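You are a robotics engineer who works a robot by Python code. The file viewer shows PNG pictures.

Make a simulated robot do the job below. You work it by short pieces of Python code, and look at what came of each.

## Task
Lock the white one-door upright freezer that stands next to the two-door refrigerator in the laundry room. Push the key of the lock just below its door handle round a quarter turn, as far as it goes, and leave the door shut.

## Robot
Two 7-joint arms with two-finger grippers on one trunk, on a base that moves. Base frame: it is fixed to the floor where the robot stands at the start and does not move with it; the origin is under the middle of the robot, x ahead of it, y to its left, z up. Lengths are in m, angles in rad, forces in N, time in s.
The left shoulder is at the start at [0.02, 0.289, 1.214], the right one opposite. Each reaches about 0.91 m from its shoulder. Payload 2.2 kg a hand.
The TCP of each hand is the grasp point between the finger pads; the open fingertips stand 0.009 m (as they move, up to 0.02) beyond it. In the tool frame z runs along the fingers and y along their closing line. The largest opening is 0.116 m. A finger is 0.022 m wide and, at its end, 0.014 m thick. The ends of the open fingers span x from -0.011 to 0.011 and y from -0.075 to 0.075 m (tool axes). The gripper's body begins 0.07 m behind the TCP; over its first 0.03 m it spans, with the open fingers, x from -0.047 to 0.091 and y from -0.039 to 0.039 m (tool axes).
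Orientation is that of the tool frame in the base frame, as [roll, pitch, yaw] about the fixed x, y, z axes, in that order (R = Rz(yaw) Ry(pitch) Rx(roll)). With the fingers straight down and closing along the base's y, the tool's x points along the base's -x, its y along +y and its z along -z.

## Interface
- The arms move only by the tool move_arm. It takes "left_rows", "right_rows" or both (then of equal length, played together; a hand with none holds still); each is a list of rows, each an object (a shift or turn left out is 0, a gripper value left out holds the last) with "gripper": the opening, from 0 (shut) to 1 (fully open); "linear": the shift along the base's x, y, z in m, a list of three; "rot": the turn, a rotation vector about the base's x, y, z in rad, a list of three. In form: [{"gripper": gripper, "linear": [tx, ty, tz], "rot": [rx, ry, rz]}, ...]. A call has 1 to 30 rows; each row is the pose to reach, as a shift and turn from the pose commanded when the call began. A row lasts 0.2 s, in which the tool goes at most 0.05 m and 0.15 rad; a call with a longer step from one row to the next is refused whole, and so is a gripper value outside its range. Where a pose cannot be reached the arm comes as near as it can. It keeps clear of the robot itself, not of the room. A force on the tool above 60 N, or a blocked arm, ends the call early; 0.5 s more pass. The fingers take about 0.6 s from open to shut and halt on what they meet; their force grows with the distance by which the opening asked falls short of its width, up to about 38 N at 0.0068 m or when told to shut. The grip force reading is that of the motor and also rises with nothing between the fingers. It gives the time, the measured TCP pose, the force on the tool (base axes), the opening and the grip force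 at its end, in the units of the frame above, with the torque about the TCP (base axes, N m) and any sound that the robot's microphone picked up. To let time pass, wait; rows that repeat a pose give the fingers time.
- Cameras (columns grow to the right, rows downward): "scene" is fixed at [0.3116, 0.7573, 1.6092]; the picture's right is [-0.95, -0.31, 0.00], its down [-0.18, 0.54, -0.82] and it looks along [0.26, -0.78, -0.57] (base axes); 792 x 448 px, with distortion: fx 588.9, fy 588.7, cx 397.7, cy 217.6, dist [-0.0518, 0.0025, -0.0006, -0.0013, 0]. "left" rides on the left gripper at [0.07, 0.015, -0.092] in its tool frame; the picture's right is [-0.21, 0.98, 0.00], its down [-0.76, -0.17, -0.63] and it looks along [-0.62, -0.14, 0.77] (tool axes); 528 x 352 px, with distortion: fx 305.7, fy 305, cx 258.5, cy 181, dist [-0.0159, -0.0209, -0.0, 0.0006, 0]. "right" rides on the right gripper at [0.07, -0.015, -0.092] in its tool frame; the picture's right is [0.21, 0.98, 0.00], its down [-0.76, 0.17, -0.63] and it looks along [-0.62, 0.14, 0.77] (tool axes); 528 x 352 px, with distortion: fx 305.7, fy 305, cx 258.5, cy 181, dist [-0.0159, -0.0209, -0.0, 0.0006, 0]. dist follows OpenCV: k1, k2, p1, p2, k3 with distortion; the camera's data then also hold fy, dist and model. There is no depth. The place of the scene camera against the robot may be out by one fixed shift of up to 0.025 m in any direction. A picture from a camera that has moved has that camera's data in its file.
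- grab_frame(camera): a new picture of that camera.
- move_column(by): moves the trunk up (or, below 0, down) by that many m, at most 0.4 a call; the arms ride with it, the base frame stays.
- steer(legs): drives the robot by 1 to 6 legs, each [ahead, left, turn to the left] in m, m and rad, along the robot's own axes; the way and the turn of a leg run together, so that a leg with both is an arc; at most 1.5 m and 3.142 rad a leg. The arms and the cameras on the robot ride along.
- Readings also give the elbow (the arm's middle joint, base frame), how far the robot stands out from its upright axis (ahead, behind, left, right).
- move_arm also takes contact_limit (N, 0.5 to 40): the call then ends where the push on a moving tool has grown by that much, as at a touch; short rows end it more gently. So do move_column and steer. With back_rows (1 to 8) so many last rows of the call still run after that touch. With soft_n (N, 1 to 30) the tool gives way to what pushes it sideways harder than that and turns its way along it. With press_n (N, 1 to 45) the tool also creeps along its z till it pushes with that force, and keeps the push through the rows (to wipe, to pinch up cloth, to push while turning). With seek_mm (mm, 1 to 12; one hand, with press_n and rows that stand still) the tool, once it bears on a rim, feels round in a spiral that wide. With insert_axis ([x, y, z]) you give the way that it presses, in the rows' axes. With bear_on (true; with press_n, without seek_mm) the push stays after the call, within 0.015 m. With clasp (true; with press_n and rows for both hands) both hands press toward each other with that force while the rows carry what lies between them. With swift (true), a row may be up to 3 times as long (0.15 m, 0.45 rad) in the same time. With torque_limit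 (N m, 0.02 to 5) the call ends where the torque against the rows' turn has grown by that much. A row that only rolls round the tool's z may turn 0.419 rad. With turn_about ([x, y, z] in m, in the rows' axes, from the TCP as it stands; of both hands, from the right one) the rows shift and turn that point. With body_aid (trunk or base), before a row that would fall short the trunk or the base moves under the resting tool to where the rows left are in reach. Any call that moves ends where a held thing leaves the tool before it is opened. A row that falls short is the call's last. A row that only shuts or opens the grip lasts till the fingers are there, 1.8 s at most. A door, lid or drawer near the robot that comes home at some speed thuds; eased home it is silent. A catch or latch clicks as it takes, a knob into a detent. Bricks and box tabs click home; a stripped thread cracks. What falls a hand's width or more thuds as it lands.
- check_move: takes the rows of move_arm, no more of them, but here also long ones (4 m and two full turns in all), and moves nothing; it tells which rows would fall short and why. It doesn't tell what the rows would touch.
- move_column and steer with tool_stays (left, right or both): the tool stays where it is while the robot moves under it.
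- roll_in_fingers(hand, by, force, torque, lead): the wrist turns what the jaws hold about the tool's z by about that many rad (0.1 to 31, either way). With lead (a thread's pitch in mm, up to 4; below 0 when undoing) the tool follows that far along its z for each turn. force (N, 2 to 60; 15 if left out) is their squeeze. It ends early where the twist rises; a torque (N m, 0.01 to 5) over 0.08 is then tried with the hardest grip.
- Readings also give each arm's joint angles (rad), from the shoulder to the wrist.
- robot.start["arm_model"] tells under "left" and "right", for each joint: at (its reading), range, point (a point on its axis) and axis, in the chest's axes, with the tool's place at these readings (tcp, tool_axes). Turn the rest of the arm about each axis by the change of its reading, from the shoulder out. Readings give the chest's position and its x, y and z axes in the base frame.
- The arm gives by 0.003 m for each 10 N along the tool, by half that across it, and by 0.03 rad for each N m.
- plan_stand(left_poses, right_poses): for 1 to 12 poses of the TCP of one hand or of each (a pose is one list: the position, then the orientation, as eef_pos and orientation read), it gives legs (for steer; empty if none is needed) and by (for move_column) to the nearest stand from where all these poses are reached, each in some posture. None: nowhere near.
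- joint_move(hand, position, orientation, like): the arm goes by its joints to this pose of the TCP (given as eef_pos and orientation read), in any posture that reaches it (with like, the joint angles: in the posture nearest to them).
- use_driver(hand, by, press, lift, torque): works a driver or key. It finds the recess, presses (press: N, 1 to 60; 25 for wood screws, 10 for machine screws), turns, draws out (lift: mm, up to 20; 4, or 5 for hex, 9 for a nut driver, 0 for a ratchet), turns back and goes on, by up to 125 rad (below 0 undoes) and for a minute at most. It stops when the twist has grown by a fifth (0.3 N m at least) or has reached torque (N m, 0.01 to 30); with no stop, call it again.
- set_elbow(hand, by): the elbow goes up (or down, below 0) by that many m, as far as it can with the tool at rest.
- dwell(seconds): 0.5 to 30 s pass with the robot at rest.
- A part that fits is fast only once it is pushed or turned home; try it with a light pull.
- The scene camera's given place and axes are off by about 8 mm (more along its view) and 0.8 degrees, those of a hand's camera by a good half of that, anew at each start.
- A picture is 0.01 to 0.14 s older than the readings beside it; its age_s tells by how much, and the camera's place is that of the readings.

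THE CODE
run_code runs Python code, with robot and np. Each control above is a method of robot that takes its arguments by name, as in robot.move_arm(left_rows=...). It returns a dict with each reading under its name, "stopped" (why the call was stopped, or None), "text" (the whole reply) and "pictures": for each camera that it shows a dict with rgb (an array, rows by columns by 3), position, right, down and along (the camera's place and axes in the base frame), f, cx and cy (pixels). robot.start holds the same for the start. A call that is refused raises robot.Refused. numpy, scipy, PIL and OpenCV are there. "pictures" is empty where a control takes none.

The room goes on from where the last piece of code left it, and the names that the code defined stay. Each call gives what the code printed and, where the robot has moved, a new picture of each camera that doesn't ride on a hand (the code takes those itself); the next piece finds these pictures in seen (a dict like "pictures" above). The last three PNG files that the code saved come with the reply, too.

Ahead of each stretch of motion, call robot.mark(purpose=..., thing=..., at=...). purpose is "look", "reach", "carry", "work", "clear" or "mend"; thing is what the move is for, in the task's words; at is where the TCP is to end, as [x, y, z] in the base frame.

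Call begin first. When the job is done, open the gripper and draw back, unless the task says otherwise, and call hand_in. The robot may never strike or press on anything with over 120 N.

Request:
begin()

```text
The code runs in /workdir/runs/start0.
t: 0.0
left_eef_pos: [0.5113, 0.1922, 1.0615]
left_orientation: [3.14, -0.001, 3.141]
left_ft_force: [0.7, 0.3, -0.1]
left_moment: [0.0, 0.01, -0.02]
left_finger_gap: 0.1143
left_finger_force: 0.0
left_joint angles: [2.515, -0.056, 0.209, 1.744, -0.112, -0.775, 0.283]
left_elbow: [0.2581, 0.263, 1.489]
right_eef_pos: [0.4874, -0.2461, 1.1192]
right_orientation: [-3.141, -0.001, 3.142]
right_ft_force: [-0.3, -0.8, -0.1]
right_moment: [0.0, 0.02, 0.0]
right_finger_gap: 0.1143
right_finger_force: 0.0
right_joint angles: [2.679, -0.03, 0.094, 1.82, -0.021, -0.857, 0.11]
right_elbow: [0.2093, -0.2755, 1.525]
trunk travel left (down, up): [-0.357, 0.133]
robot x, y, heading: [0.0004, -0.0018, -0.001]
stands out: [0.566, 0.304, 0.349, 0.348]
chest position: [0.0041, -0.0007, 1.2129]
chest axes: [[1.0, 0.0, -0.0041], [0.0, 1.0, 0.0002], [0.0041, -0.0002, 1.0]]
at 0 s; pictures: scene
```

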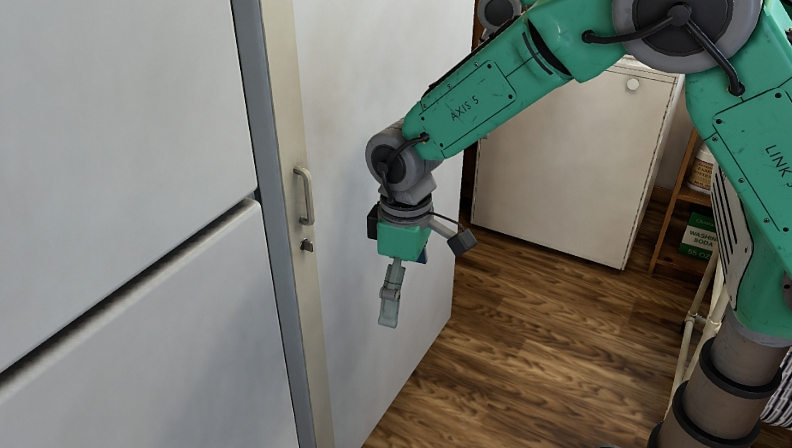

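```python
from PIL import Image
import cv2
print({k:v for k,v in robot.start.items() if k not in('pictures','text')})
P={}
for c in ['scene','left','right']:
    r=robot.grab_frame(camera=c)
    p=r['pictures'][c];P[c]=p
    print(c,{k:v for k,v in p.items() if k!='rgb'})
    Image.fromarray(p['rgb']).save(c+'.png')
Image.fromarray(P['scene']['rgb'][140:290,250:370]).resize((840,1050),Image.BICUBIC).save('scene.png')
```

```text
{'stopped': None, 't': 0.0, 'left_eef_pos': [0.5113, 0.1922, 1.0615], 'left_orientation': [3.14, -0.001, 3.141], 'left_ft_force': [0.7, 0.3, -0.1], 'left_moment': [0.0, 0.01, -0.02], 'left_finger_gap': 0.1143, 'left_finger_force': 0.0, 'left_joint angles': [2.515, -0.056, 0.209, 1.744, -0.112, -0.775, 0.283], 'left_elbow': [0.2581, 0.263, 1.489], 'right_eef_pos': [0.4874, -0.2461, 1.1192], 'right_orientation': [-3.141, -0.001, 3.142], 'right_ft_force': [-0.3, -0.8, -0.1], 'right_moment': [0.0, 0.02, 0.0], 'right_finger_gap': 0.1143, 'right_finger_force': 0.0, 'right_joint angles': [2.679, -0.03, 0.094, 1.82, -0.021, -0.857, 0.11], 'right_elbow': [0.2093, -0.2755, 1.525], 'trunk travel left (down, up)': [-0.357, 0.133], 'robot x, y, heading': [0.0004, -0.0018, -0.001], 'stands out': [0.566, 0.304, 0.349, 0.348], 'chest position': [0.0041, -0.0007, 1.2129], 'chest axes': [[1.0, 0.0, -0.0041], [0.0, 1.0, 0.0002], [0.0041, -0.0002, 1.0]], 'arm_model': {'left': {'at': [2.51537, -0.05568, 0.20961, 1.74306, -0.1124, -0.77458, 0.28292], 'range': [[-1.15192, 2.96706], [-0.40143, 2.56563], [-2.56563, 2.56563], [0.03491, 2.51327], [-2.86234, 2.86234], [-2.00713, 2.00713], [-3.00197, 3.00197]], 'point': [[0.015, 0.2159, 0.0011], [0.015, 0.2888, 0.001], [0.0786, 0.2828, 0.0896], [0.2515, 0.2621, 0.2783], [0.3464, 0.2383, 0.2239], [0.501, 0.1937, 0.0617], [0.5014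, 0.1936, 0.0067]], 'axis': [[0.0, -1.0, 0.0002], [-0.8127, 0.0001, 0.5827], [-0.5818, 0.0555, -0.8114], [0.2009, 0.9766, -0.0773], [-0.6768, 0.1954, 0.7098], [-0.2791, -0.9603, -0.0017], [-0.0072, 0.0003, 1.0]], 'slides': [False, False, False, False, False, False, False], 'tcp': [0.5025, 0.1936, -0.1459], 'tool_axes': [[-1.0, -0.0001, -0.0072], [-0.0001, 1.0, -0.0003], [0.0072, -0.0003, -1.0]]}, 'right': {'at': [2.67978, -0.02967, 0.0939, 1.82003, -0.02042, -0.85626, 0.11065], 'range': [[-1.15192, 2.96706], [-0.40143, 2.56563], [-2.56563, 2.56563], [0.03491, 2.51327], [-2.86234, 2.86234], [-2.00713, 2.00713], [-3.00197, 3.00197]], 'point': [[0.015, -0.2154, 0.0011], [0.015, -0.2883, 0.0012], [0.0633, -0.2851, 0.0991], [0.2037, -0.2746, 0.3137], [0.3052, -0.264, 0.2676], [0.4778, -0.2449, 0.1191], [0.4782, -0.2449, 0.0641]], 'axis': [[0.0, -1.0, 0.0002], [0.8971, -0.0001, -0.4419], [0.4417, 0.0298, 0.8967], [-0.0971, 0.9952, 0.0147], [0.7555, 0.0833, -0.6499], [0.1103, -0.9939, 0.0008], [0.0071, -0.0001, -1.0]], 'slides': [False, False, False, False, False, False, False], 'tcp': [0.4793, -0.2449, -0.0885], 'tool_axes': [[-1.0, 0.0, -0.0071], [0.0, 1.0, -0.0001], [0.0071, -0.0001, -1.0]]}}}
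scene {'position': array([0.3116, 0.7573, 1.6092]), 'right': array([-0.9504, -0.311 ,  0.    ]), 'down': array([-0.1776,  0.5429, -0.8208]), 'along': array([ 0.2552, -0.7801, -0.5713]), 'f': 588.9, 'cx': 397.7, 'cy': 217.6, 'fy': 588.7, 'dist': array([-0.0518,  0.0025, -0.0006, -0.0013,  0.    ]), 'model': 'radial', 'age_s': 0.038}
left {'position': array([0.4414, 0.2081, 1.154 ]), 'right': array([ 2.147e-01,  9.767e-01, -4.000e-04]), 'down': array([ 0.7573, -0.1662,  0.6316]), 'along': array([ 0.6168, -0.1359, -0.7753]), 'f': 305.7, 'cx': 258.5, 'cy': 181.0, 'fy': 305.0, 'dist': array([-0.0159, -0.0209, -0.    ,  0.0006,  0.    ]), 'model': 'radial', 'age_s': 0.051}
right {'position': array([ 0.4199, -0.2602,  1.2121]), 'right': array([-2.147e-01,  9.767e-01, -7.000e-04]), 'down': array([0.7565, 0.1668, 0.6324]), 'along': array([ 0.6178,  0.1352, -0.7746]), 'f': 305.7, 'cx': 258.5, 'cy': 181.0, 'fy': 305.0, 'dist': array([-0.0159, -0.0209, -0.    ,  0.0006,  0.    ]), 'model': 'radial', 'age_s': 0.044}
at 0 s; pictures: left.png, right.png, scene.png
```

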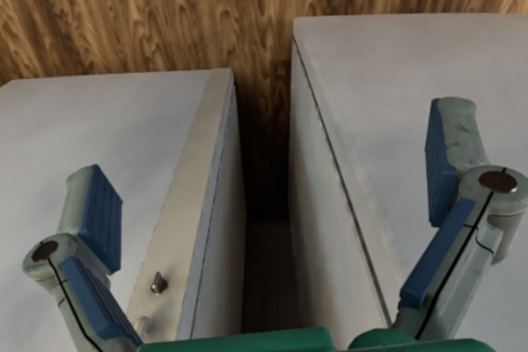

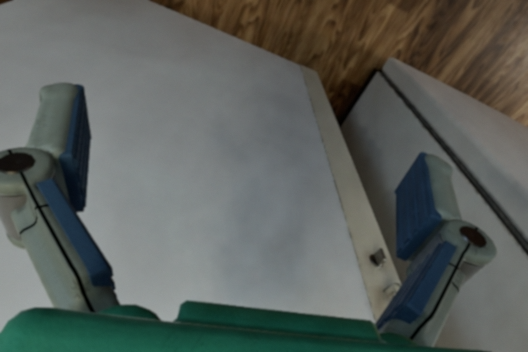

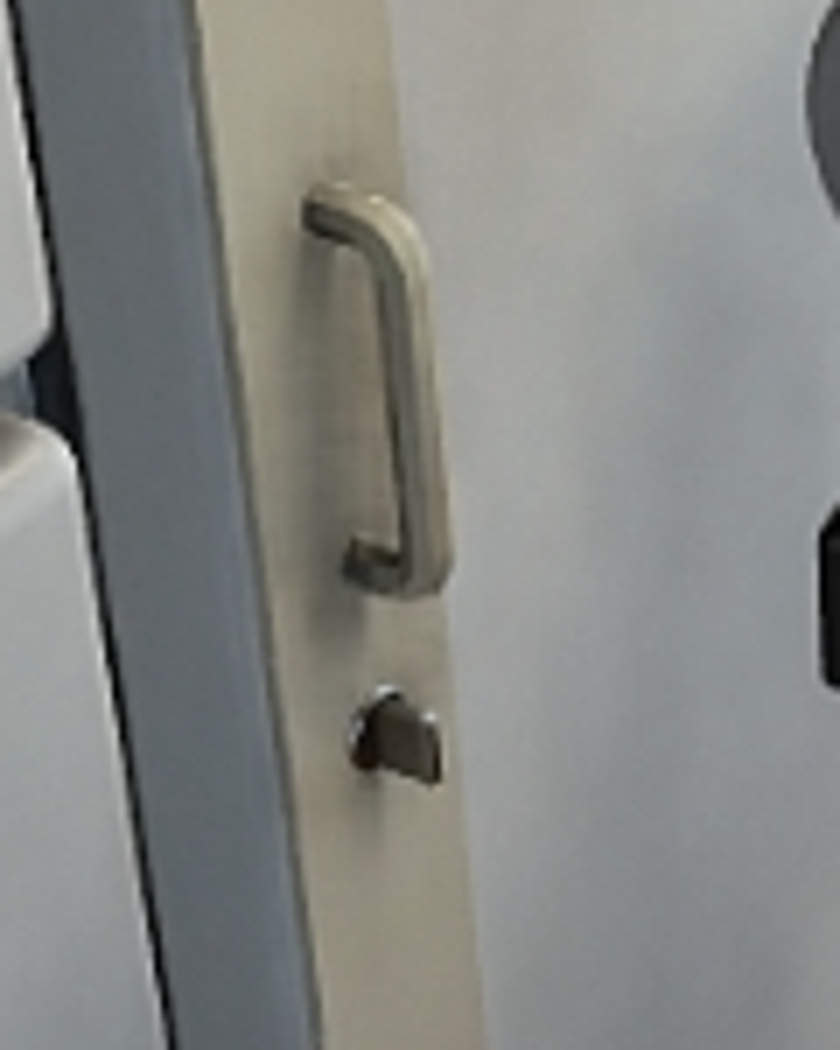

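```python
def ray(p,uv):
    K=np.array([[p['f'],0,p['cx']],[0,p['fy'],p['cy']],[0,0,1]])
    n=cv2.undistortPoints(np.array([[uv]],float),K,np.array(p['dist']))[0,0]
    d=p['right']*n[0]+p['down']*n[1]+p['along']
    return np.array(p['position']),d/np.linalg.norm(d)
def proj(p,X):
    X=np.atleast_2d(X)-p['position']
    c=np.stack([X@p['right'],X@p['down'],X@p['along']],1)
    K=np.array([[p['f'],0,p['cx']],[0,p['fy'],p['cy']],[0,0,1]])
    return cv2.projectPoints(c,np.zeros(3),np.zeros(3),K,np.array(p['dist']))[0][:,0]
def tri(obs):
    A=np.zeros((3,3));b=np.zeros(3)
    rs=[ray(p,uv) for p,uv in obs]
    for o,d in rs:
        M=np.eye(3)-np.outer(d,d);A+=M;b+=M@o
    X=np.linalg.solve(A,b)
    return X,[round(float(np.linalg.norm(np.cross(X-o,d))),4) for o,d in rs]
def crop(p,x0,y0,w,h,s,name):
    Image.fromarray(p['rgb'][y0:y0+h,x0:x0+w]).resize((w*s,h*s),Image.BICUBIC).save(name)
print(tri([(P['scene'],(307,245.5)),(P['left'],(158,284)),(P['right'],(377,257))]))
def onz(p,uv,z=0):
    o,d=ray(p,uv);return o+d*(z-o[2])/d[2]
for z in (0,0.03,0.06):
  print(z,onz(P['left'],(231,68),z),onz(P['left'],(12,80),z),onz(P['right'],(316,69),z),onz(P['right'],(150,0),z), onz(P['scene'],(450,317),z), onz(P['scene'],(363,446),z))
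crop(P['left'],120,250,80,100,10,'left.png')
crop(P['right'],340,225,80,100,10,'right.png')
```

```text
(array([ 0.74700228, -0.00480376,  0.93762927]), [0.0121, 0.0143, 0.0056])
0 [0.80250565 0.02259525 0.        ] [ 0.6522733  -0.82870916  0.        ] [0.77913333 0.05006623 0.        ] [ 0.67194325 -0.59267951  0.        ] [ 6.29919292e-01 -8.64760376e-01  2.22044605e-16] [ 0.7478816 -0.2329493  0.       ]
0.03 [0.79311816 0.02741773 0.03      ] [ 0.64679132 -0.80175571  0.03      ] [0.77024215 0.04238701 0.03      ] [ 0.66570507 -0.5844505   0.03      ] [ 0.62398493 -0.83452062  0.03      ] [ 0.73974809 -0.21448827  0.03      ]
0.06 [0.78373066 0.03224021 0.06      ] [ 0.64130935 -0.77480227  0.06      ] [0.76135097 0.03470778 0.06      ] [ 0.65946689 -0.57622149  0.06      ] [ 0.61805056 -0.80428087  0.06      ] [ 0.73161458 -0.19602725  0.06      ]
at 0 s; pictures: left.png, right.png
```

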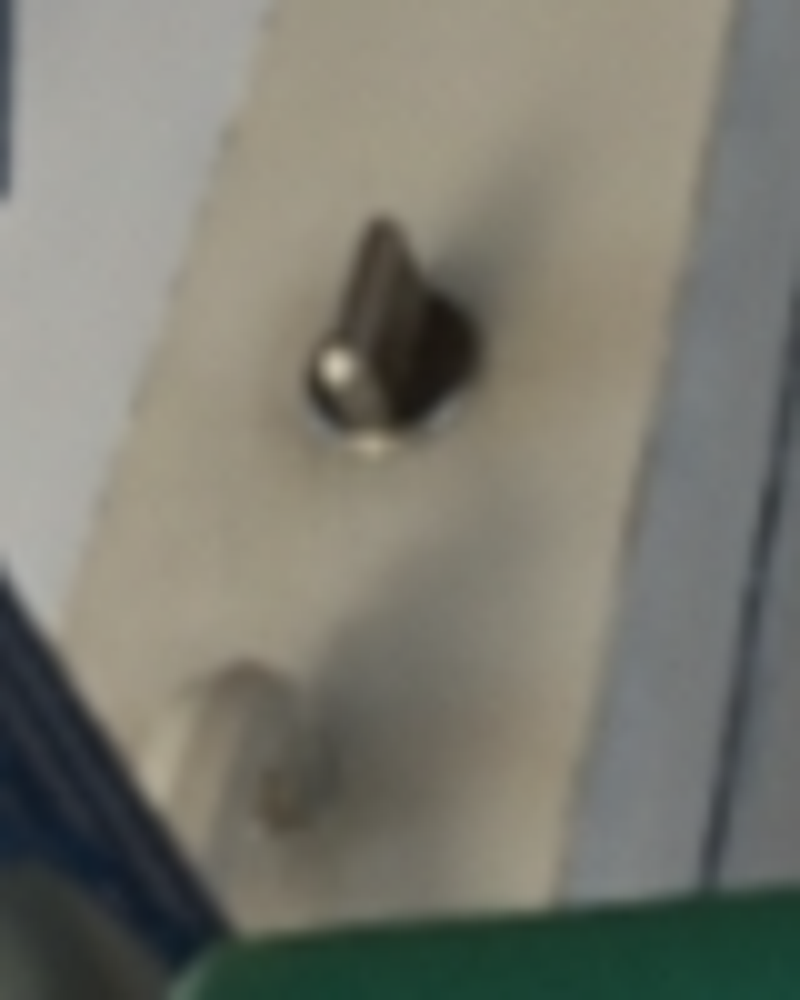

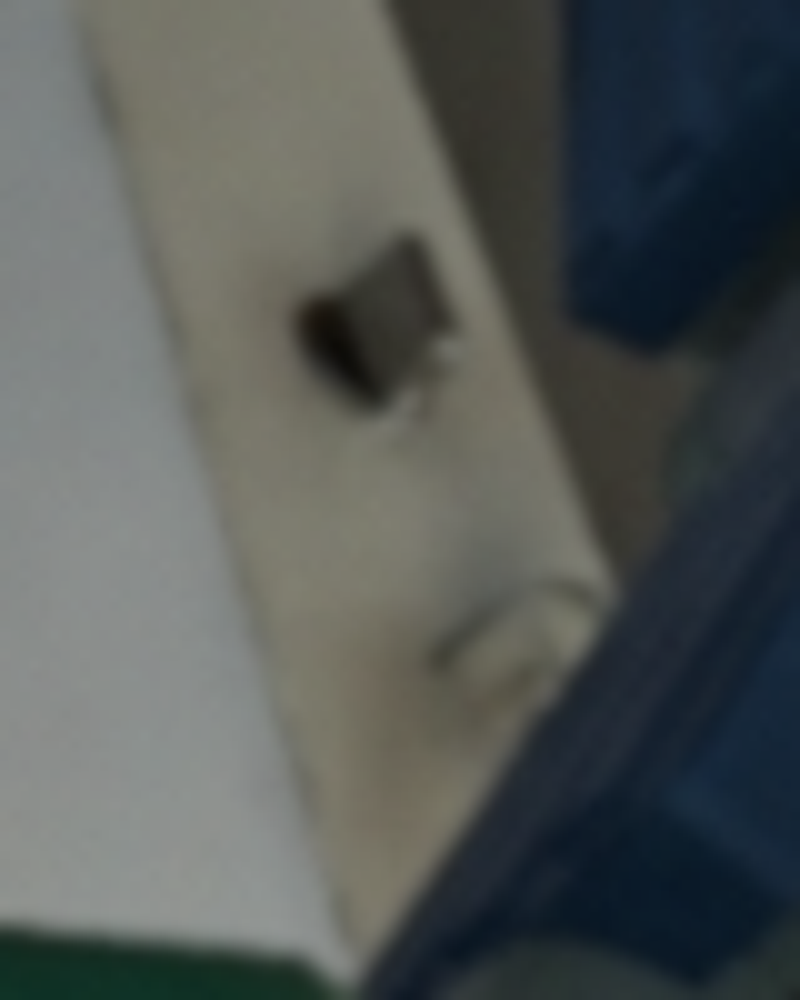

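```python
from scipy.spatial.transform import Rotation as Rot
print('hand cams',tri([(P['left'],(158.5,285)),(P['right'],(376.5,257))]))
print('rose',tri([(P['left'],(159,286.5)),(P['right'],(375.5,259))]),tri([(P['scene'],(304,243.7)),(P['left'],(159,286.5)),(P['right'],(375.5,259))]))
print('tip top',tri([(P['left'],(153,286)),(P['right'],(384,259.5))]))
print('tip bot',tri([(P['left'],(157.7,271.5)),(P['right'],(381,248))]))
a=np.radians(-10);n=np.array([np.cos(a),np.sin(a),0])
def Rtool(n,roll=0):
    x=np.array([0,0,-1.]);x=x-n*(x@n);x/=np.linalg.norm(x);y=np.cross(n,x)
    return Rot.from_rotvec(n*roll)*Rot.from_matrix(np.stack([x,y,n],1))
K=np.array([0.747,-0.005,0.938])
p0=np.array(robot.start['left_eef_pos']);R0=Rot.from_euler('xyz',robot.start['left_orientation'])
def row(p,R,p0,R0,g=None):
    d={'linear':(p-p0).tolist(),'rot':(R*R0.inv()).as_rotvec().tolist()}
    if g is not None:d['gripper']=float(g)
    return d
for s in (1,-1):
    rows=[row(K-0.1*n,Rtool(n),p0,R0),row(K,Rtool(n),p0,R0),row(K,Rtool(n,s*0.9),p0,R0),row(K,Rtool(n,s*1.8),p0,R0)]
    print(robot.check_move(left_rows=rows)['text'])
```

```text
hand cams (array([0.76261998, 0.00103619, 0.92590469]), [0.0044, 0.0044])
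rose (array([7.65801518e-01, 6.39009862e-04, 9.26749061e-01]), [0.0039, 0.0039]) (array([ 0.75224439, -0.00543791,  0.93861494]), [0.0123, 0.0142, 0.006])
tip top (array([0.74948656, 0.00286713, 0.9376004 ]), [0.0027, 0.0027])
tip bot (array([0.74831221, 0.00418764, 0.91698918]), [0.0028, 0.0028])
left hand would fall short: row 1, 2, 3 (row 1: the arm would meet the robot's body; short by 0.008 m and 0.052 rad; another posture of the arm reaches the last pose; with body_aid the robot looks for a place from which the rows are in reach)
left hand would fall short: row 1, 2, 3, 4 (row 1: the arm would meet the robot's body; short by 0.008 m and 0.052 rad; another posture of the arm reaches the last pose; with body_aid the robot looks for a place from which the rows are in reach)
at 0 s; pictures: scene
```

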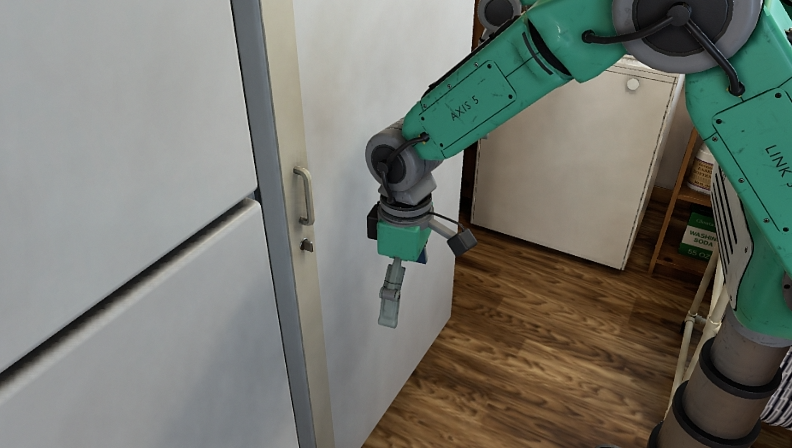

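```python
K=np.array([0.757,0.001,0.929])
def pose(p,R):return list(map(float,p))+R.as_euler('xyz').tolist()
for dz in (0,0.05,0.1,0.15,0.2,0.3):
  for s in (1,-1):
    Kz=K+[0,0,dz]
    rows=[row(Kz-0.08*n,Rtool(n),p0,R0),row(Kz,Rtool(n),p0,R0),row(Kz,Rtool(n,s*0.9),p0,R0),row(Kz,Rtool(n,s*1.8),p0,R0),row(Kz-0.1*n,Rtool(n,s*1.6),p0,R0)]
    print(dz,s,robot.check_move(left_rows=rows)['text'])
print(robot.plan_stand(left_poses=[pose(K-0.08*n,Rtool(n)),pose(K,Rtool(n)),pose(K,Rtool(n,1.7)),pose(K,Rtool(n,-1.7))]))
pr=np.array(robot.start['right_eef_pos']);Rr=Rot.from_euler('xyz',robot.start['right_orientation'])
for s in (1,-1):
    rows=[row(K-0.08*n,Rtool(n),pr,Rr),row(K,Rtool(n),pr,Rr),row(K,Rtool(n,s*0.9),pr,Rr),row(K,Rtool(n,s*1.8),pr,Rr)]
    print('R',s,robot.check_move(right_rows=rows)['text'])
```

```text
0 1 left hand would fall short: row 1, 2, 5 (row 1: the arm would meet the robot's body; short by 0.013 m and 0.07 rad; another posture of the arm reaches the last pose; with body_aid the robot looks for a place from which the rows are in reach)
0 -1 left hand would fall short: row 1, 2, 3, 4, 5 (row 1: the arm would meet the robot's body; short by 0.013 m and 0.07 rad; another posture of the arm reaches the last pose; with body_aid the robot looks for a place from which the rows are in reach)
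0.05 1 left hand would fall short: row 1, 2, 5 (row 1: the arm would meet the robot's body; short by 0.004 m and 0.017 rad; another posture of the arm reaches the last pose; with body_aid the robot looks for a place from which the rows are in reach)
0.05 -1 left hand would fall short: row 1, 2, 3, 4, 5 (row 1: the arm would meet the robot's body; short by 0.004 m and 0.017 rad; another posture of the arm reaches the last pose; with body_aid the robot looks for a place from which the rows are in reach)
0.1 1 every row is in reach
0.1 -1 left hand would fall short: row 3, 4, 5 (row 3: joint 5, 7 at its end (1 is at the shoulder); short by 0.001 m and 0.768 rad; another posture of the arm reaches the last pose; with body_aid the robot looks for a place from which the rows are in reach)
0.15 1 every row is in reach
0.15 -1 left hand would fall short: row 3, 4, 5 (row 3: joint 5, 7 at its end (1 is at the shoulder); short by 0.002 m and 0.646 rad; another posture of the arm reaches the last pose; with body_aid the robot looks for a place from which the rows are in reach)
0.2 1 every row is in reach
0.2 -1 left hand would fall short: row 3, 4, 5 (row 3: joint 5, 7 at its end (1 is at the shoulder); short by 0.002 m and 0.506 rad; another posture of the arm reaches the last pose; with body_aid the robot looks for a place from which the rows are in reach)
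0.3 1 every row is in reach
0.3 -1 left hand would fall short: row 4, 5 (row 4: joint 5, 7 at its end (1 is at the shoulder); short by 0.002 m and 0.942 rad; another posture of the arm reaches the last pose; with body_aid the robot looks for a place from which the rows are in reach)
solution.py:74: UserWarning: Gimbal lock detected. Setting third angle to zero since it is not possible to uniquely determine all angles.
{'stopped': None, 'text': 'legs: [[0.075, 0.0, 0.0]]\nby: -0.1', 'legs': [[0.075, 0.0, 0.0]], 'by': -0.1, 'pictures': {}}
R 1 right hand would fall short: row 3, 4 (row 3: joint 5, 7 at its end (1 is at the shoulder); short by 0.002 m and 0.157 rad; another posture of the arm reaches the last pose; with body_aid the robot looks for a place from which the rows are in reach)
R -1 every row is in reach
at 0 s; pictures: scene
```

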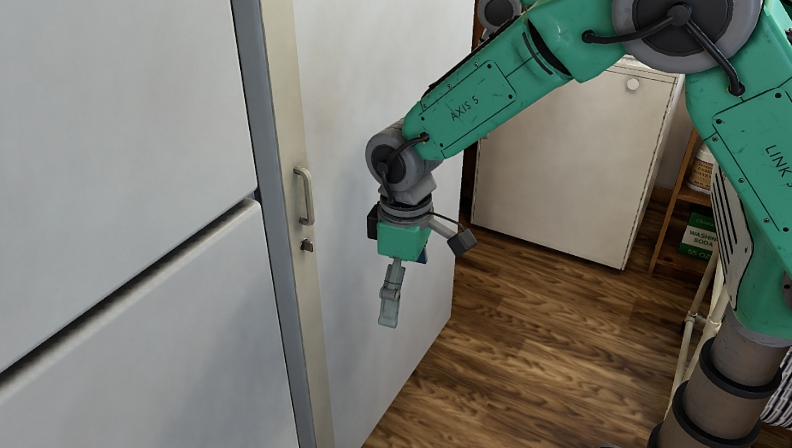

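```python
from scipy.optimize import least_squares
AM=robot.start['arm_model']
Cp=np.array(robot.start['chest position']);CA=np.array(robot.start['chest axes']).T
def fk(h,q,full=False):
    m=AM[h];R=np.eye(3);t=np.zeros(3);pts=[]
    for i in range(7):
        ax=np.array(m['axis'][i]);ax/=np.linalg.norm(ax);pt=np.array(m['point'][i])
        pts.append(Cp+CA@(R@pt+t))
        Ri=Rot.from_rotvec(ax*(q[i]-m['at'][i])).as_matrix()
        t=t+R@(pt-Ri@pt);R=R@Ri
    p=Cp+CA@(R@np.array(m['tcp'])+t);Rt=Rot.from_matrix(CA@R@np.array(m['tool_axes']).T)
    return (p,Rt,np.array(pts)) if full else (p,Rt)
def ik(h,p,R,q0,qn=None,w=None):
    qn=np.array(q0 if qn is None else qn);rg=np.array(AM[h]['range']);w=np.ones(7) if w is None else np.array(w)
    def f(q):
        pp,RR=fk(h,q);return np.r_[(pp-p)*100,(RR*R.inv()).as_rotvec()*30,0.1*w*(q-qn)]
    s=least_squares(f,q0,bounds=(rg[:,0],rg[:,1]));return s.x,np.linalg.norm(s.fun[:6])
np.set_printoptions(precision=4,suppress=True,linewidth=150)
for h in('left','right'):
  q0=np.array(AM[h]['at']);print(h,fk(h,q0)[0])
  for qn in ([2.0,0,0.2,1.7,0,1.2,0],[1.6,0.4,0.7,1.7,0,1.0,0],[1.2,0.6,1.0,1.7,0,0.8,0],[0.8,0.6,1.4,1.7,0,0.8,0],[1.6,0.4,-0.7,1.7,0,1.0,0]):
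    q,e=ik(h,K-0.08*n,Rtool(n),qn);print(' pre',q,round(e,3),'elbow',fk(h,q,True)[2][3])
    q,e=ik(h,K,Rtool(n),q);print('  at',q,round(e,3),'elbow',fk(h,q,True)[2][3])
```

```text
left [0.506  0.1929 1.065 ]
 pre [ 1.6963 -0.3259  0.2636  1.3458  0.1846  1.2689 -0.2809] 0.0 elbow [0.3625 0.1638 1.2268]
  at [ 1.548  -0.3278  0.23    0.9223  0.1729  0.9863 -0.336 ] 0.001 elbow [0.3607 0.1641 1.1757]
 pre [ 1.603  -0.1149  0.5523  1.3456 -0.0356  1.2874 -0.5389] 0.0 elbow [0.3795 0.2301 1.1989]
  at [ 1.4877 -0.1846  0.5438  0.9221 -0.0408  0.9973 -0.5354] 0.001 elbow [0.3705 0.2054 1.1578]
 pre [ 1.4933  0.0239  0.7846  1.3455 -0.2042  1.2644 -0.7368] 0.0 elbow [0.3807 0.2748 1.1637]
  at [ 1.412  -0.0894  0.7905  0.922  -0.2076  0.9811 -0.6908] 0.001 elbow [0.3717 0.2335 1.1352]
 pre [ 1.3376  0.1418  1.0592  1.3454 -0.3832  1.2034 -0.9497] 0.0 elbow [0.3699 0.3126 1.1149]
  at [ 1.3031 -0.0086  1.0729  0.9218 -0.3918  0.9377 -0.8615] 0.001 elbow [0.366  0.2575 1.1033]
 pre [ 1.714  -0.4014  0.1666  1.3458  0.257   1.2506 -0.1954] 0.0 elbow [0.3532 0.1411 1.2309]
  at [ 1.5578 -0.3784  0.1246  0.9223  0.2432  0.9749 -0.2706] 0.001 elbow [0.3555 0.15   1.1785]
right [ 0.483  -0.2456  1.1224]
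 pre [ 1.5587 -0.4014  0.4471  1.0643  0.5179  1.378  -0.6317] 0.001 elbow [ 0.3486 -0.1344  1.1817]
  at [ 1.3834 -0.3979  0.4029  0.6039  0.4943  1.0884 -0.7657] 0.001 elbow [ 0.3388 -0.1367  1.124 ]
 pre [ 1.4771 -0.2794  0.679   1.0642  0.2889  1.4391 -0.7767] 0.001 elbow [ 0.3599 -0.1698  1.1574]
  at [ 1.3413 -0.3304  0.6508  0.6038  0.2728  1.12   -0.8535] 0.001 elbow [ 0.3428 -0.1531  1.1127]
 pre [ 1.3935 -0.1962  0.8679  1.0641  0.1004  1.4634 -0.9007] 0.001 elbow [ 0.3624 -0.1947  1.1318]
  at [ 1.2953 -0.2836  0.8527  0.6037  0.0911  1.1325 -0.9291] 0.001 elbow [ 0.3435 -0.1646  1.1008]
 pre [ 1.2748 -0.1184  1.1021  1.064  -0.1293  1.4612 -1.0534] 0.001 elbow [ 0.3576 -0.2184  1.0959]
  at [ 1.2279 -0.2396  1.1     0.6036 -0.1317  1.1307 -1.023 ] 0.001 elbow [ 0.3412 -0.1757  1.0838]
 pre [ 1.5587 -0.4014  0.4471  1.0643  0.5179  1.378  -0.6317] 0.001 elbow [ 0.3486 -0.1344  1.1817]
  at [ 1.3834 -0.3979  0.4028  0.6039  0.4943  1.0884 -0.7657] 0.001 elbow [ 0.3388 -0.1367  1.124 ]
at 0 s; pictures: none, as the robot has not moved
```

```python
import warnings;warnings.filterwarnings('ignore')
for dz in (0,0.1,0.15,0.2):
  for d,rl in ((0.08,0),(0,0),(0,1.7),(0,-1.7),(0,-0.8),(0.1,1.6),(0.1,-1.6)):
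    r=robot.plan_stand(left_poses=[pose(K+[0,0,dz]-d*n,Rtool(n,rl))]);print(dz,d,rl,r['text'].replace('\n',' '))
for dz in (0.15,0.2):
  for qn in ([2.0,0,0.2,1.7,0,1.2,0],[1.6,0.4,0.7,1.7,0,1.0,0],[1.2,0.6,1.0,1.7,0,0.8,0]):
    q,e=ik('left',K+[0,0,dz]-0.08*n,Rtool(n),qn);print(' pre',q,round(e,3),'elbow',fk('left',q,True)[2][3])
    q,e=ik('left',K+[0,0,dz],Rtool(n),q);print('  at',q,round(e,3),'elbow',fk('left',q,True)[2][3])
```

```text
0 0.08 0 legs: [] by: -0.1
0 0 0 legs: [[0.075, 0.0, 0.0]] by: -0.1
0 0 1.7 legs: [[0.075, 0.0, 0.0]] by: -0.1
0 0 -1.7 legs: [[0.075, 0.0, 0.0]] by: -0.1
0 0 -0.8 legs: [[0.075, 0.0, 0.0]] by: -0.1
0 0.1 1.6 legs: [] by: -0.1
0 0.1 -1.6 legs: [] by: -0.1
0.1 0.08 0 legs: [] by: 0.0
0.1 0 0 legs: [[0.075, 0.0, 0.0]] by: 0.0
0.1 0 1.7 legs: [[0.075, 0.0, 0.0]] by: 0.0
0.1 0 -1.7 legs: [[0.075, 0.0, 0.0]] by: 0.0
0.1 0 -0.8 legs: [[0.075, 0.0, 0.0]] by: 0.0
0.1 0.1 1.6 legs: [] by: 0.0
0.1 0.1 -1.6 legs: [] by: 0.0
0.15 0.08 0 legs: [] by: 0.0
0.15 0 0 legs: [[0.075, 0.0, 0.0]] by: 0.0
0.15 0 1.7 legs: [[0.075, 0.0, 0.0]] by: 0.0
0.15 0 -1.7 legs: [[0.075, 0.0, 0.0]] by: 0.0
0.15 0 -0.8 legs: [[0.075, 0.0, 0.0]] by: 0.0
0.15 0.1 1.6 legs: [] by: 0.0
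0.15 0.1 -1.6 legs: [] by: 0.0
0.2 0.08 0 legs: [] by: 0.0
0.2 0 0 legs: [[0.075, 0.0, 0.0]] by: 0.0
0.2 0 1.7 legs: [[0.075, 0.0, 0.0]] by: 0.0
0.2 0 -1.7 legs: [[0.075, 0.0, 0.0]] by: 0.0
0.2 0 -0.8 legs: [[0.075, 0.0, 0.0]] by: 0.0
0.2 0.1 1.6 legs: [] by: 0.0
0.2 0.1 -1.6 legs: [] by: 0.0
 pre [ 2.0955 -0.301   0.3605  1.6117  0.2816  1.1644 -0.2869] 0.0 elbow [0.3319 0.1696 1.3611]
  at [ 1.9511 -0.3063  0.3142  1.2482  0.2733  0.9391 -0.3503] 0.0 elbow [0.3497 0.1691 1.3141]
 pre [ 1.9593 -0.0525  0.6317  1.6116  0.1268  1.2266 -0.6068] 0.0 elbow [0.3642 0.2506 1.3279]
  at [ 1.8507 -0.1109  0.6178  1.248   0.1231  0.9859 -0.6323] 0.0 elbow [0.3719 0.2298 1.2889]
 pre [ 1.8182  0.1015  0.8527  1.6114  0.0046  1.2413 -0.8444] 0.0 elbow [0.3776 0.3016 1.2833]
  at [ 1.7403  0.0108  0.855   1.2479  0.0055  0.9973 -0.8436] 0.0 elbow [0.3816 0.2685 1.2552]
 pre [ 2.2165 -0.2872  0.3868  1.6566  0.3151  1.0964 -0.2977] 0.0 elbow [0.3127 0.1737 1.3989]
  at [ 2.0633 -0.2973  0.3357  1.2984  0.3105  0.8861 -0.3653] 0.0 elbow [0.3371 0.1716 1.3511]
 pre [ 2.0693 -0.0336  0.6565  1.6565  0.1885  1.1755 -0.6337] 0.0 elbow [0.3499 0.2568 1.3658]
  at [ 1.9536 -0.0939  0.6388  1.2983  0.185   0.9475 -0.6687] 0.0 elbow [0.3631 0.2354 1.3254]
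 pre [ 1.9219  0.1198  0.8753  1.6564  0.0845  1.2067 -0.8777] 0.001 elbow [0.3681 0.3078 1.3204]
  at [ 1.8372  0.0295  0.8735  1.2981  0.084   0.9721 -0.8901] 0.0 elbow [0.3761 0.2749 1.2906]
at 0 s; pictures: scene
```

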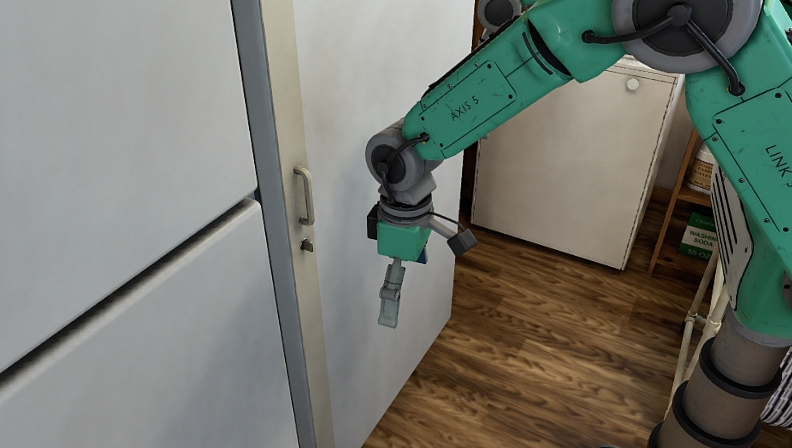

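```python
pre=K-0.085*n
robot.mark(purpose='reach',thing='key of the freezer lock',at=pre.tolist())
r=robot.move_column(by=-0.135);print(r['text'])
Cp=np.array(r['chest position']);CA=np.array(r['chest axes']).T
qs=np.array(r['left_joint angles'])
qg,e=ik('left',pre,Rtool(n),[1.95,-0.05,0.6,1.6,0.1,1.2,-0.55]);print(qg,e)
for s in np.linspace(0,1,11):
    p,R,pts=fk('left',qs+(qg-qs)*s,True);print(round(s,1),p,round((K-p)@n,3),pts[3])
```

```text
t: 2.2
left_eef_pos: [0.5111, 0.1923, 0.9277]
left_orientation: [3.14, -0.001, 3.141]
left_ft_force: [0.6, 0.6, 0.0]
left_moment: [-0.01, 0.01, 0.03]
left_finger_gap: 0.1143
left_finger_force: 0.0
left_joint angles: [2.517, -0.056, 0.211, 1.742, -0.113, -0.778, 0.283]
left_elbow: [0.2562, 0.2639, 1.357]
right_eef_pos: [0.4888, -0.2462, 0.9855]
right_orientation: [-3.141, -0.001, 3.142]
right_ft_force: [0.0, -0.5, 0.3]
right_moment: [0.0, 0.04, 0.02]
right_finger_gap: 0.1143
right_finger_force: 0.1
right_joint angles: [2.681, -0.03, 0.093, 1.817, -0.017, -0.86, 0.108]
right_elbow: [0.2114, -0.275, 1.3891]
trunk travel left (down, up): [-0.222, 0.268]
robot x, y, heading: [0.0004, -0.0018, -0.001]
stands out: [0.566, 0.304, 0.349, 0.348]
chest position: [0.0046, -0.0006, 1.0776]
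chest axes: [[1.0, 0.0, -0.004], [0.0, 1.0, 0.0002], [0.004, -0.0002, 1.0]]
[ 1.9452 -0.0753  0.6015  1.616   0.1246  1.2516 -0.5718] 3.560569023514533e-05
0.0 [0.5064 0.1925 0.9308] 0.28 [0.2567 0.2613 1.3553]
0.1 [0.538  0.1571 0.9105] 0.243 [0.2719 0.2594 1.3414]
0.2 [0.567  0.1222 0.8965] 0.208 [0.2862 0.2575 1.3267]
0.3 [0.593  0.0895 0.8887] 0.177 [0.2995 0.2557 1.3112]
0.4 [0.6159 0.0605 0.8863] 0.149 [0.312  0.2538 1.2951]
0.5 [0.6355 0.0366 0.8886] 0.126 [0.3235 0.252  1.2783]
0.6 [0.6516 0.0189 0.8944] 0.107 [0.334  0.2502 1.2609]
0.7 [0.6638 0.0079 0.9026] 0.093 [0.3435 0.2484 1.2431]
0.8 [0.6718 0.004  0.9118] 0.084 [0.3519 0.2466 1.2247]
0.9 [0.6752 0.0068 0.921 ] 0.082 [0.3593 0.2449 1.206 ]
1.0 [0.6733 0.0158 0.929 ] 0.085 [0.3656 0.2432 1.187 ]
at 2 s; pictures: scene
```

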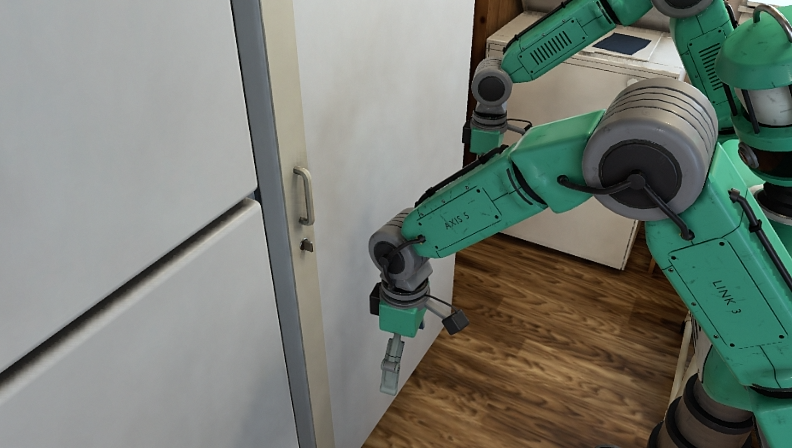

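```python
P2={c:robot.grab_frame(camera=c)['pictures'][c] for c in ['left','right']}
for c in P2:Image.fromarray(P2[c]['rgb']).resize((1056,704),Image.BICUBIC).save(c+'.png')
print('fridge corner',tri([(P['left'],(294,17)),(P['right'],(390,57))]),onz(P['left'],(527,14),0.03))
print('freezer corner',tri([(P['left'],(231,68)),(P['right'],(316,69))]))
```

```text
fridge corner (array([0.658, 0.273, 0.088]), [0.0045, 0.0045]) [0.8161 1.0558 0.03  ]
freezer corner (array([0.7699, 0.0337, 0.0686]), [0.0106, 0.0106])
at 2 s; pictures: left.png, right.png
```

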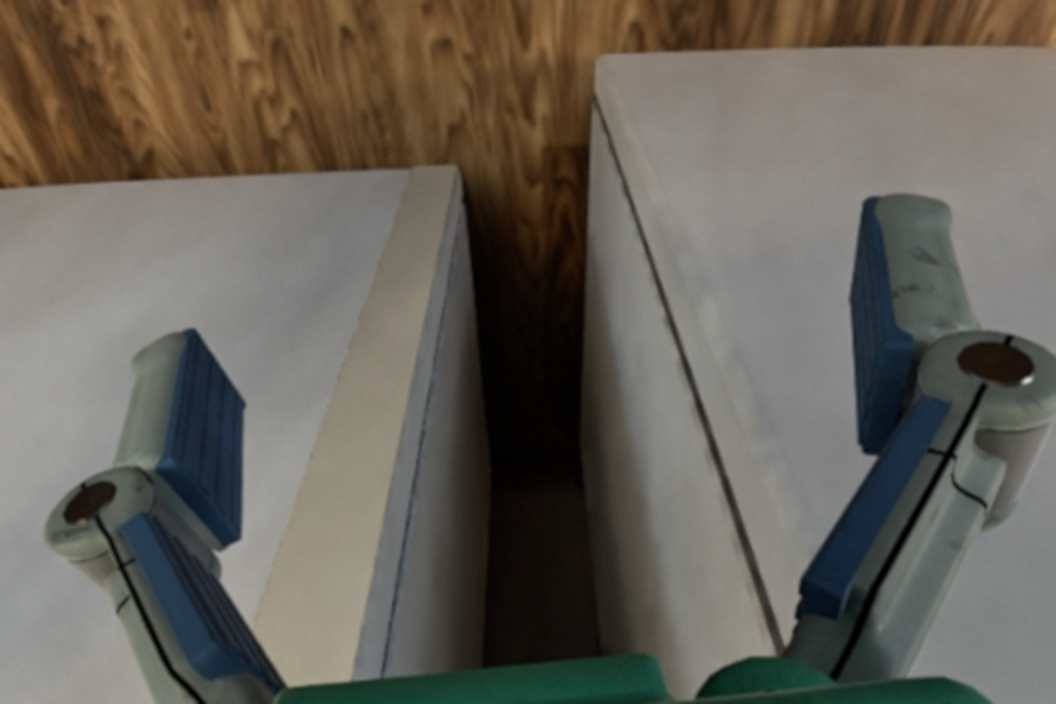

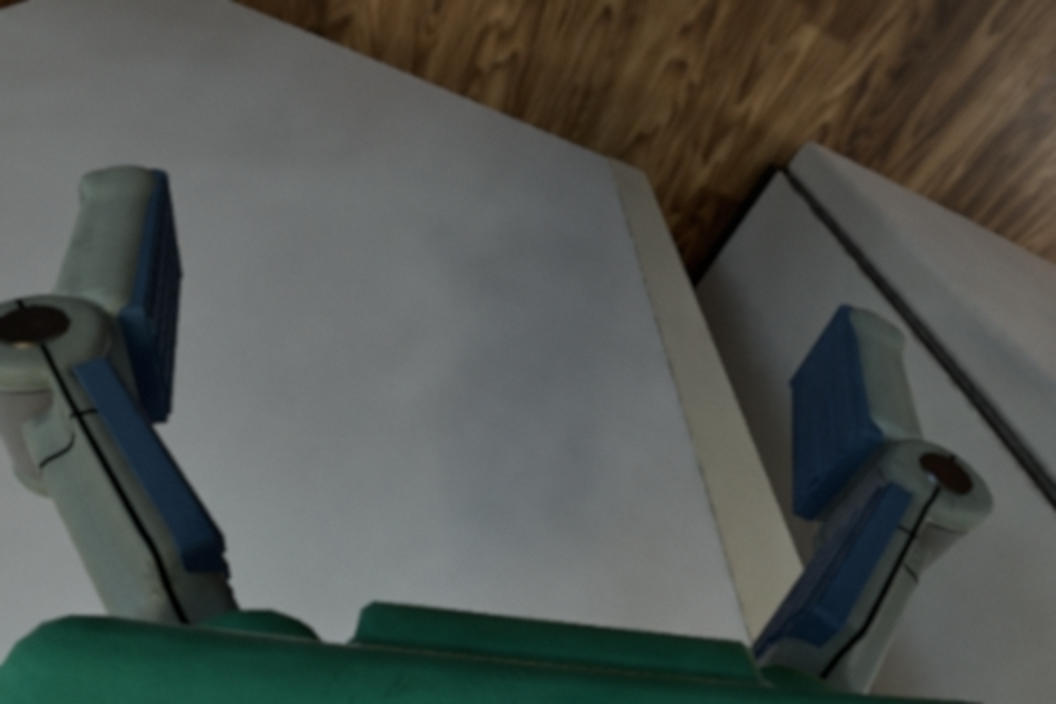

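```python
robot.mark(purpose='reach',thing='key of the freezer lock',at=pre.tolist())
ori=[0.0,float(np.pi/2),float(a)]
print((Rot.from_euler('xyz',ori)*Rtool(n).inv()).magnitude())
r=robot.joint_move(hand='left',position=pre.tolist(),orientation=ori,like=qg.tolist());print(r['text'])
P3=robot.grab_frame(camera='left')['pictures']['left']
Image.fromarray(P3['rgb']).resize((1056,704),Image.BICUBIC).save('left.png')
print(proj(P3,K))
```

```text
2.246332941915114e-16
t: 6.1
left_eef_pos: [0.6737, 0.016, 0.9298]
left_orientation: [2.891, 1.566, 2.71]
left_ft_force: [0.0, 0.9, 0.0]
left_moment: [0.0, 0.01, 0.0]
left_finger_gap: 0.1143
left_finger_force: 0.0
left_joint angles: [1.967, -0.082, 0.592, 1.641, 0.136, 1.258, -0.559]
left_elbow: [0.3648, 0.2451, 1.1959]
right_eef_pos: [0.4877, -0.2457, 0.9838]
right_orientation: [3.14, -0.001, 3.142]
right_ft_force: [-0.2, 0.5, -0.8]
right_moment: [0.0, 0.02, -0.01]
right_finger_gap: 0.1143
right_finger_force: 0.1
right_joint angles: [2.681, -0.031, 0.093, 1.819, -0.017, -0.859, 0.108]
right_elbow: [0.2093, -0.2733, 1.3909]
trunk travel left (down, up): [-0.222, 0.268]
robot x, y, heading: [0.0004, -0.0018, -0.001]
stands out: [0.694, 0.304, 0.35, 0.348]
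chest position: [0.0044, -0.001, 1.0776]
chest axes: [[1.0, 0.0, -0.0044], [0.0, 1.0, 0.0008], [0.0044, -0.0008, 1.0]]
[[259.4686  88.0923]]
at 6 s; pictures: scene, left.png
```

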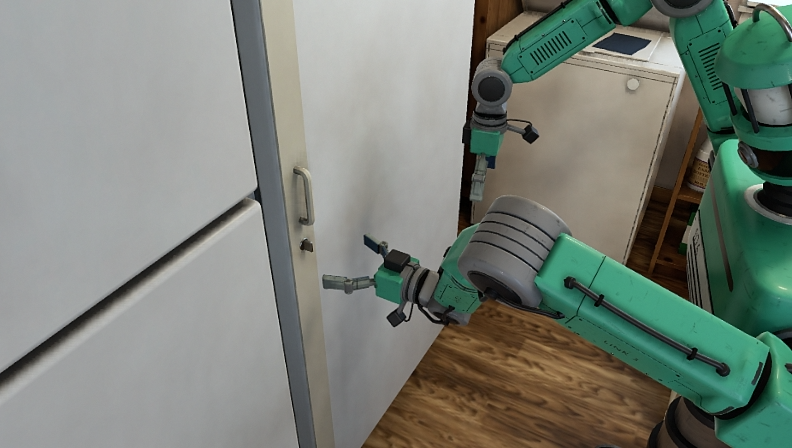

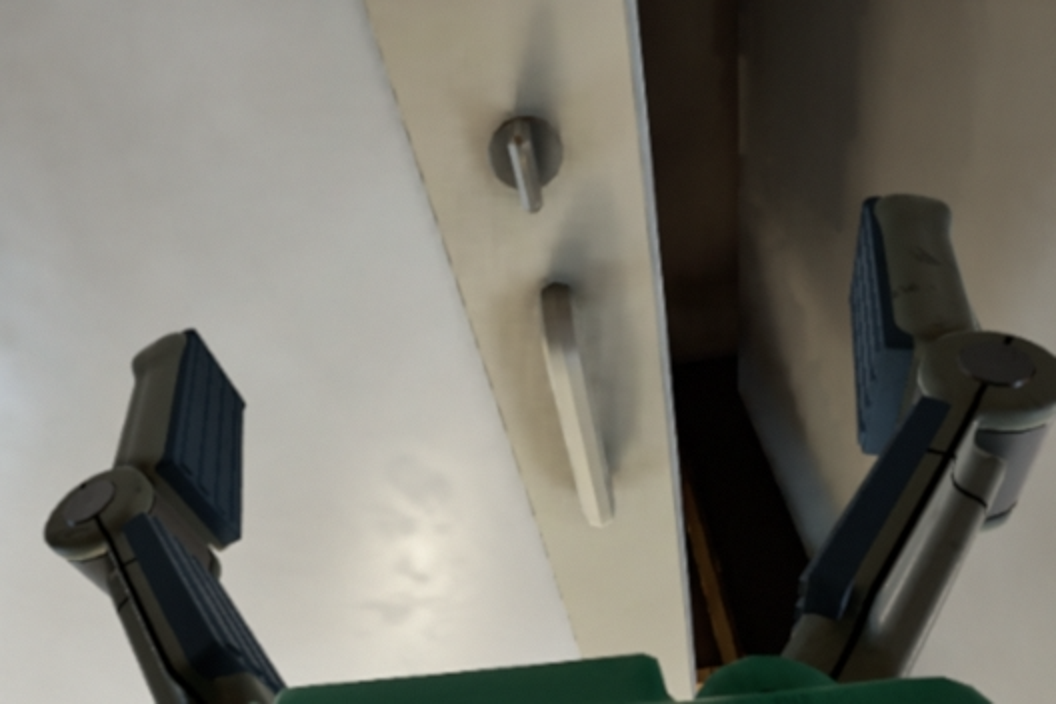

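```python
crop(P3,230,45,70,70,14,'left.png')
S3=seen['scene']
crop(S3,280,200,140,120,7,'scene.png')
last=r
print({k:v for k,v in P3.items() if k!='rgb'})
```

```text
{'position': array([0.5858, 0.0465, 0.8596]), 'right': array([0.1719, 0.9615, 0.2145]), 'down': array([-0.647 , -0.0541,  0.7606]), 'along': array([ 0.7428, -0.2695,  0.6128]), 'f': 305.7, 'cx': 258.5, 'cy': 181.0, 'fy': 305.0, 'dist': array([-0.0159, -0.0209, -0.    ,  0.0006,  0.    ]), 'model': 'radial', 'age_s': 0.048}
at 6 s; pictures: left.png, scene.png
```

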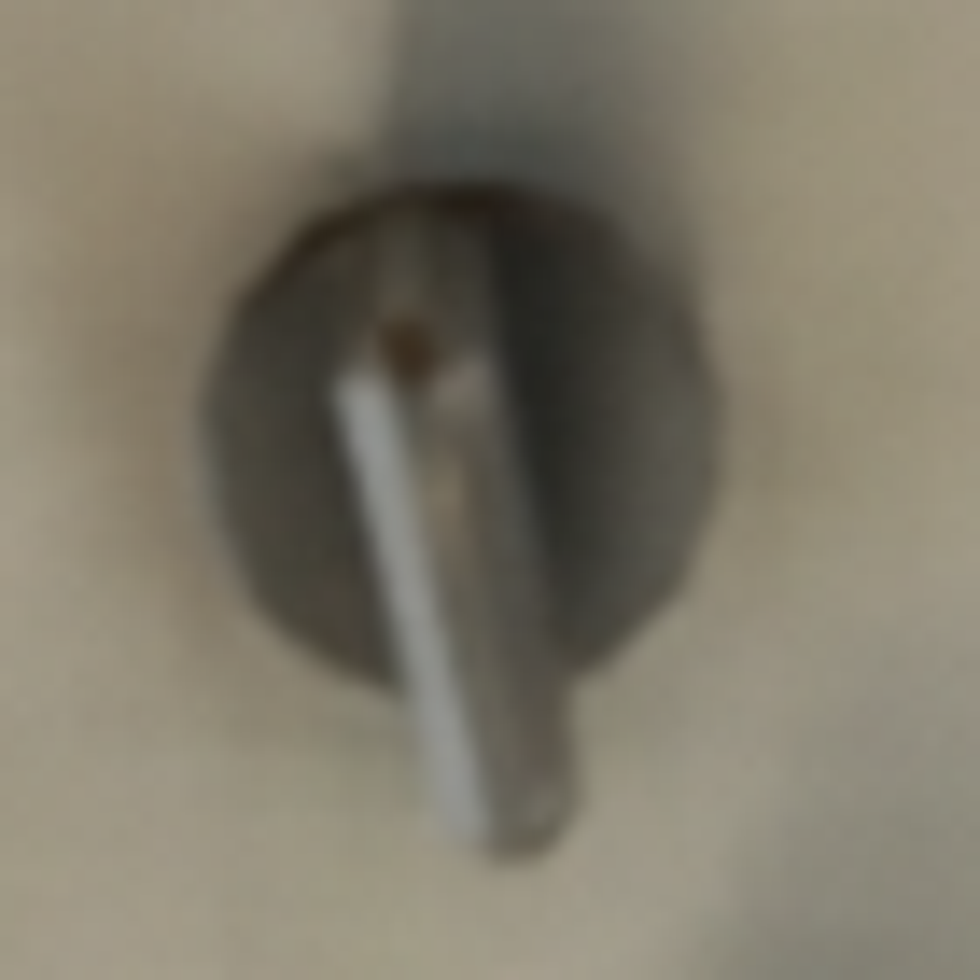

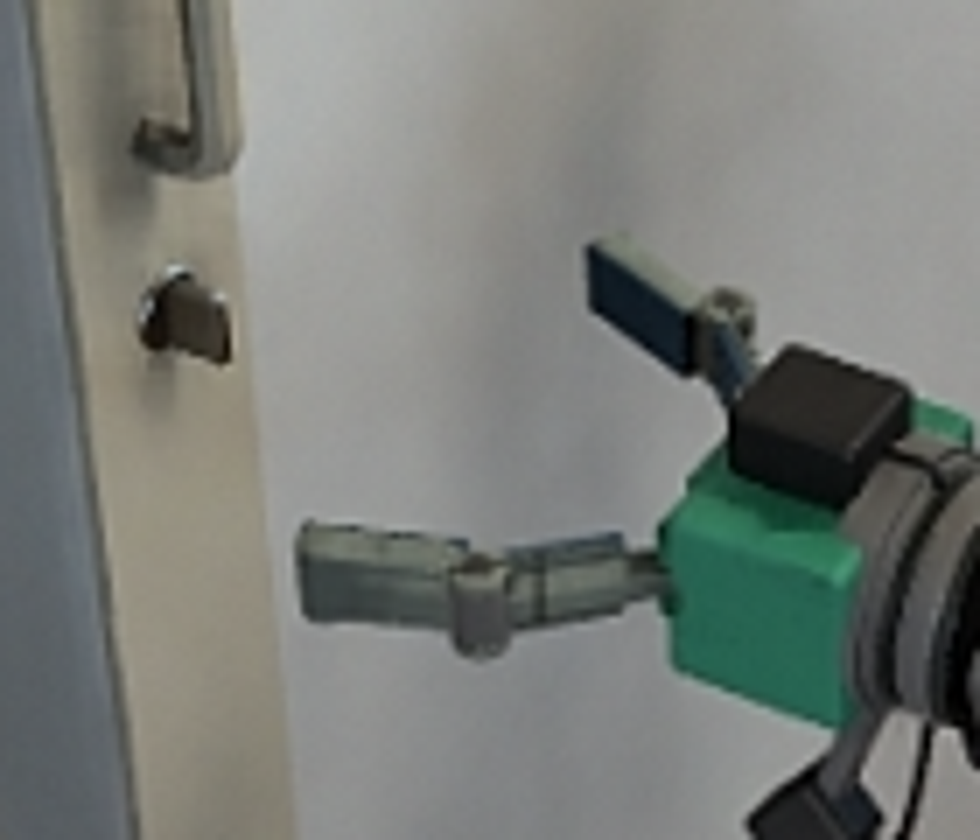

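```python
def cur(r):return np.array(r['left_eef_pos']),Rot.from_euler('xyz',r['left_orientation'])
pc,Rc=cur(last)
print(Rc.as_matrix())
for sy in(-1,1):
  for sx in (1,-1):
    X=pc+Rc.apply([sx*0.011,sy*0.0572,0.009]);print(sy,sx,'hand2x',(proj(P3,X)+0.5)*2,'scene crop',(proj(S3,X)+0.5-[280,200])*7)
rose=[(P3,(262.5,76.3)),(P['left'],(159,286.3)),(P['right'],(375.5,259)),(S3,(304,243.9))]
print('rose',tri(rose[:2]),tri(rose[:3]),tri([rose[0],rose[2]]),tri([rose[0],rose[3]]))
top=[(P3,(265.9,103.1)),(P['left'],(153.5,286)),(P['right'],(384,259.5))]
bot=[(P3,(259.1,71.3)),(P['left'],(157.7,272)),(P['right'],(381,248.5))]
print('top',tri(top[:2]),tri(top));print('bot',tri(bot[:2]),tri(bot))
# door yaw from bottom edges (direction only)
def edge_dir(p,u1,u2):
    nn=np.cross(ray(p,u1)[1],ray(p,u2)[1]);d=np.cross(nn,[0,0,1]);d/=np.linalg.norm(d);d*=np.sign(d[1]);return np.degrees(np.arctan2(d[0],d[1]))
print(edge_dir(P['left'],(231,67.5),(12,80)),edge_dir(P2['left'],(228,82),(0,94)),edge_dir(P2['right'],(321,85),(116,0)),edge_dir(S3,(450,317),(363,446)))
crop(P3,50,150,100,140,7,'left.png');crop(P3,400,85,100,150,7,'right.png')
```

```text
[[-0.0044  0.18    0.9837]
 [ 0.002   0.9837 -0.18  ]
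 [-1.      0.0012 -0.0046]]
-1 1 hand2x [[236.7776 332.793 ]] scene crop [[477.7    382.2232]]
-1 -1 hand2x [[284.7969 409.2973]] scene crop [[473.3965 317.2281]]
1 1 hand2x [[820.2979 221.5592]] scene crop [[231.3001 631.9409]]
1 -1 hand2x [[810.6366 319.403 ]] scene crop [[223.5433 564.8893]]
rose (array([0.7708, 0.0001, 0.9276]), [0.0008, 0.0008]) (array([0.7664, 0.0012, 0.9261]), [0.0009, 0.0039, 0.0038]) (array([0.764 , 0.0017, 0.924 ]), [0.0012, 0.0012]) (array([ 0.7553, -0.0076,  0.9326]), [0.0152, 0.0152])
top (array([0.7538, 0.0029, 0.9379]), [0.0008, 0.0008]) (array([0.7507, 0.0037, 0.9367]), [0.0008, 0.0029, 0.0027])
bot (array([0.7528, 0.0035, 0.9178]), [0.0006, 0.0006]) (array([0.7494, 0.0045, 0.9169]), [0.0006, 0.0029, 0.0027])
9.884619603899738 9.924474222657222 10.006737911761757 10.575647710349712
at 6 s; pictures: left.png, right.png
```

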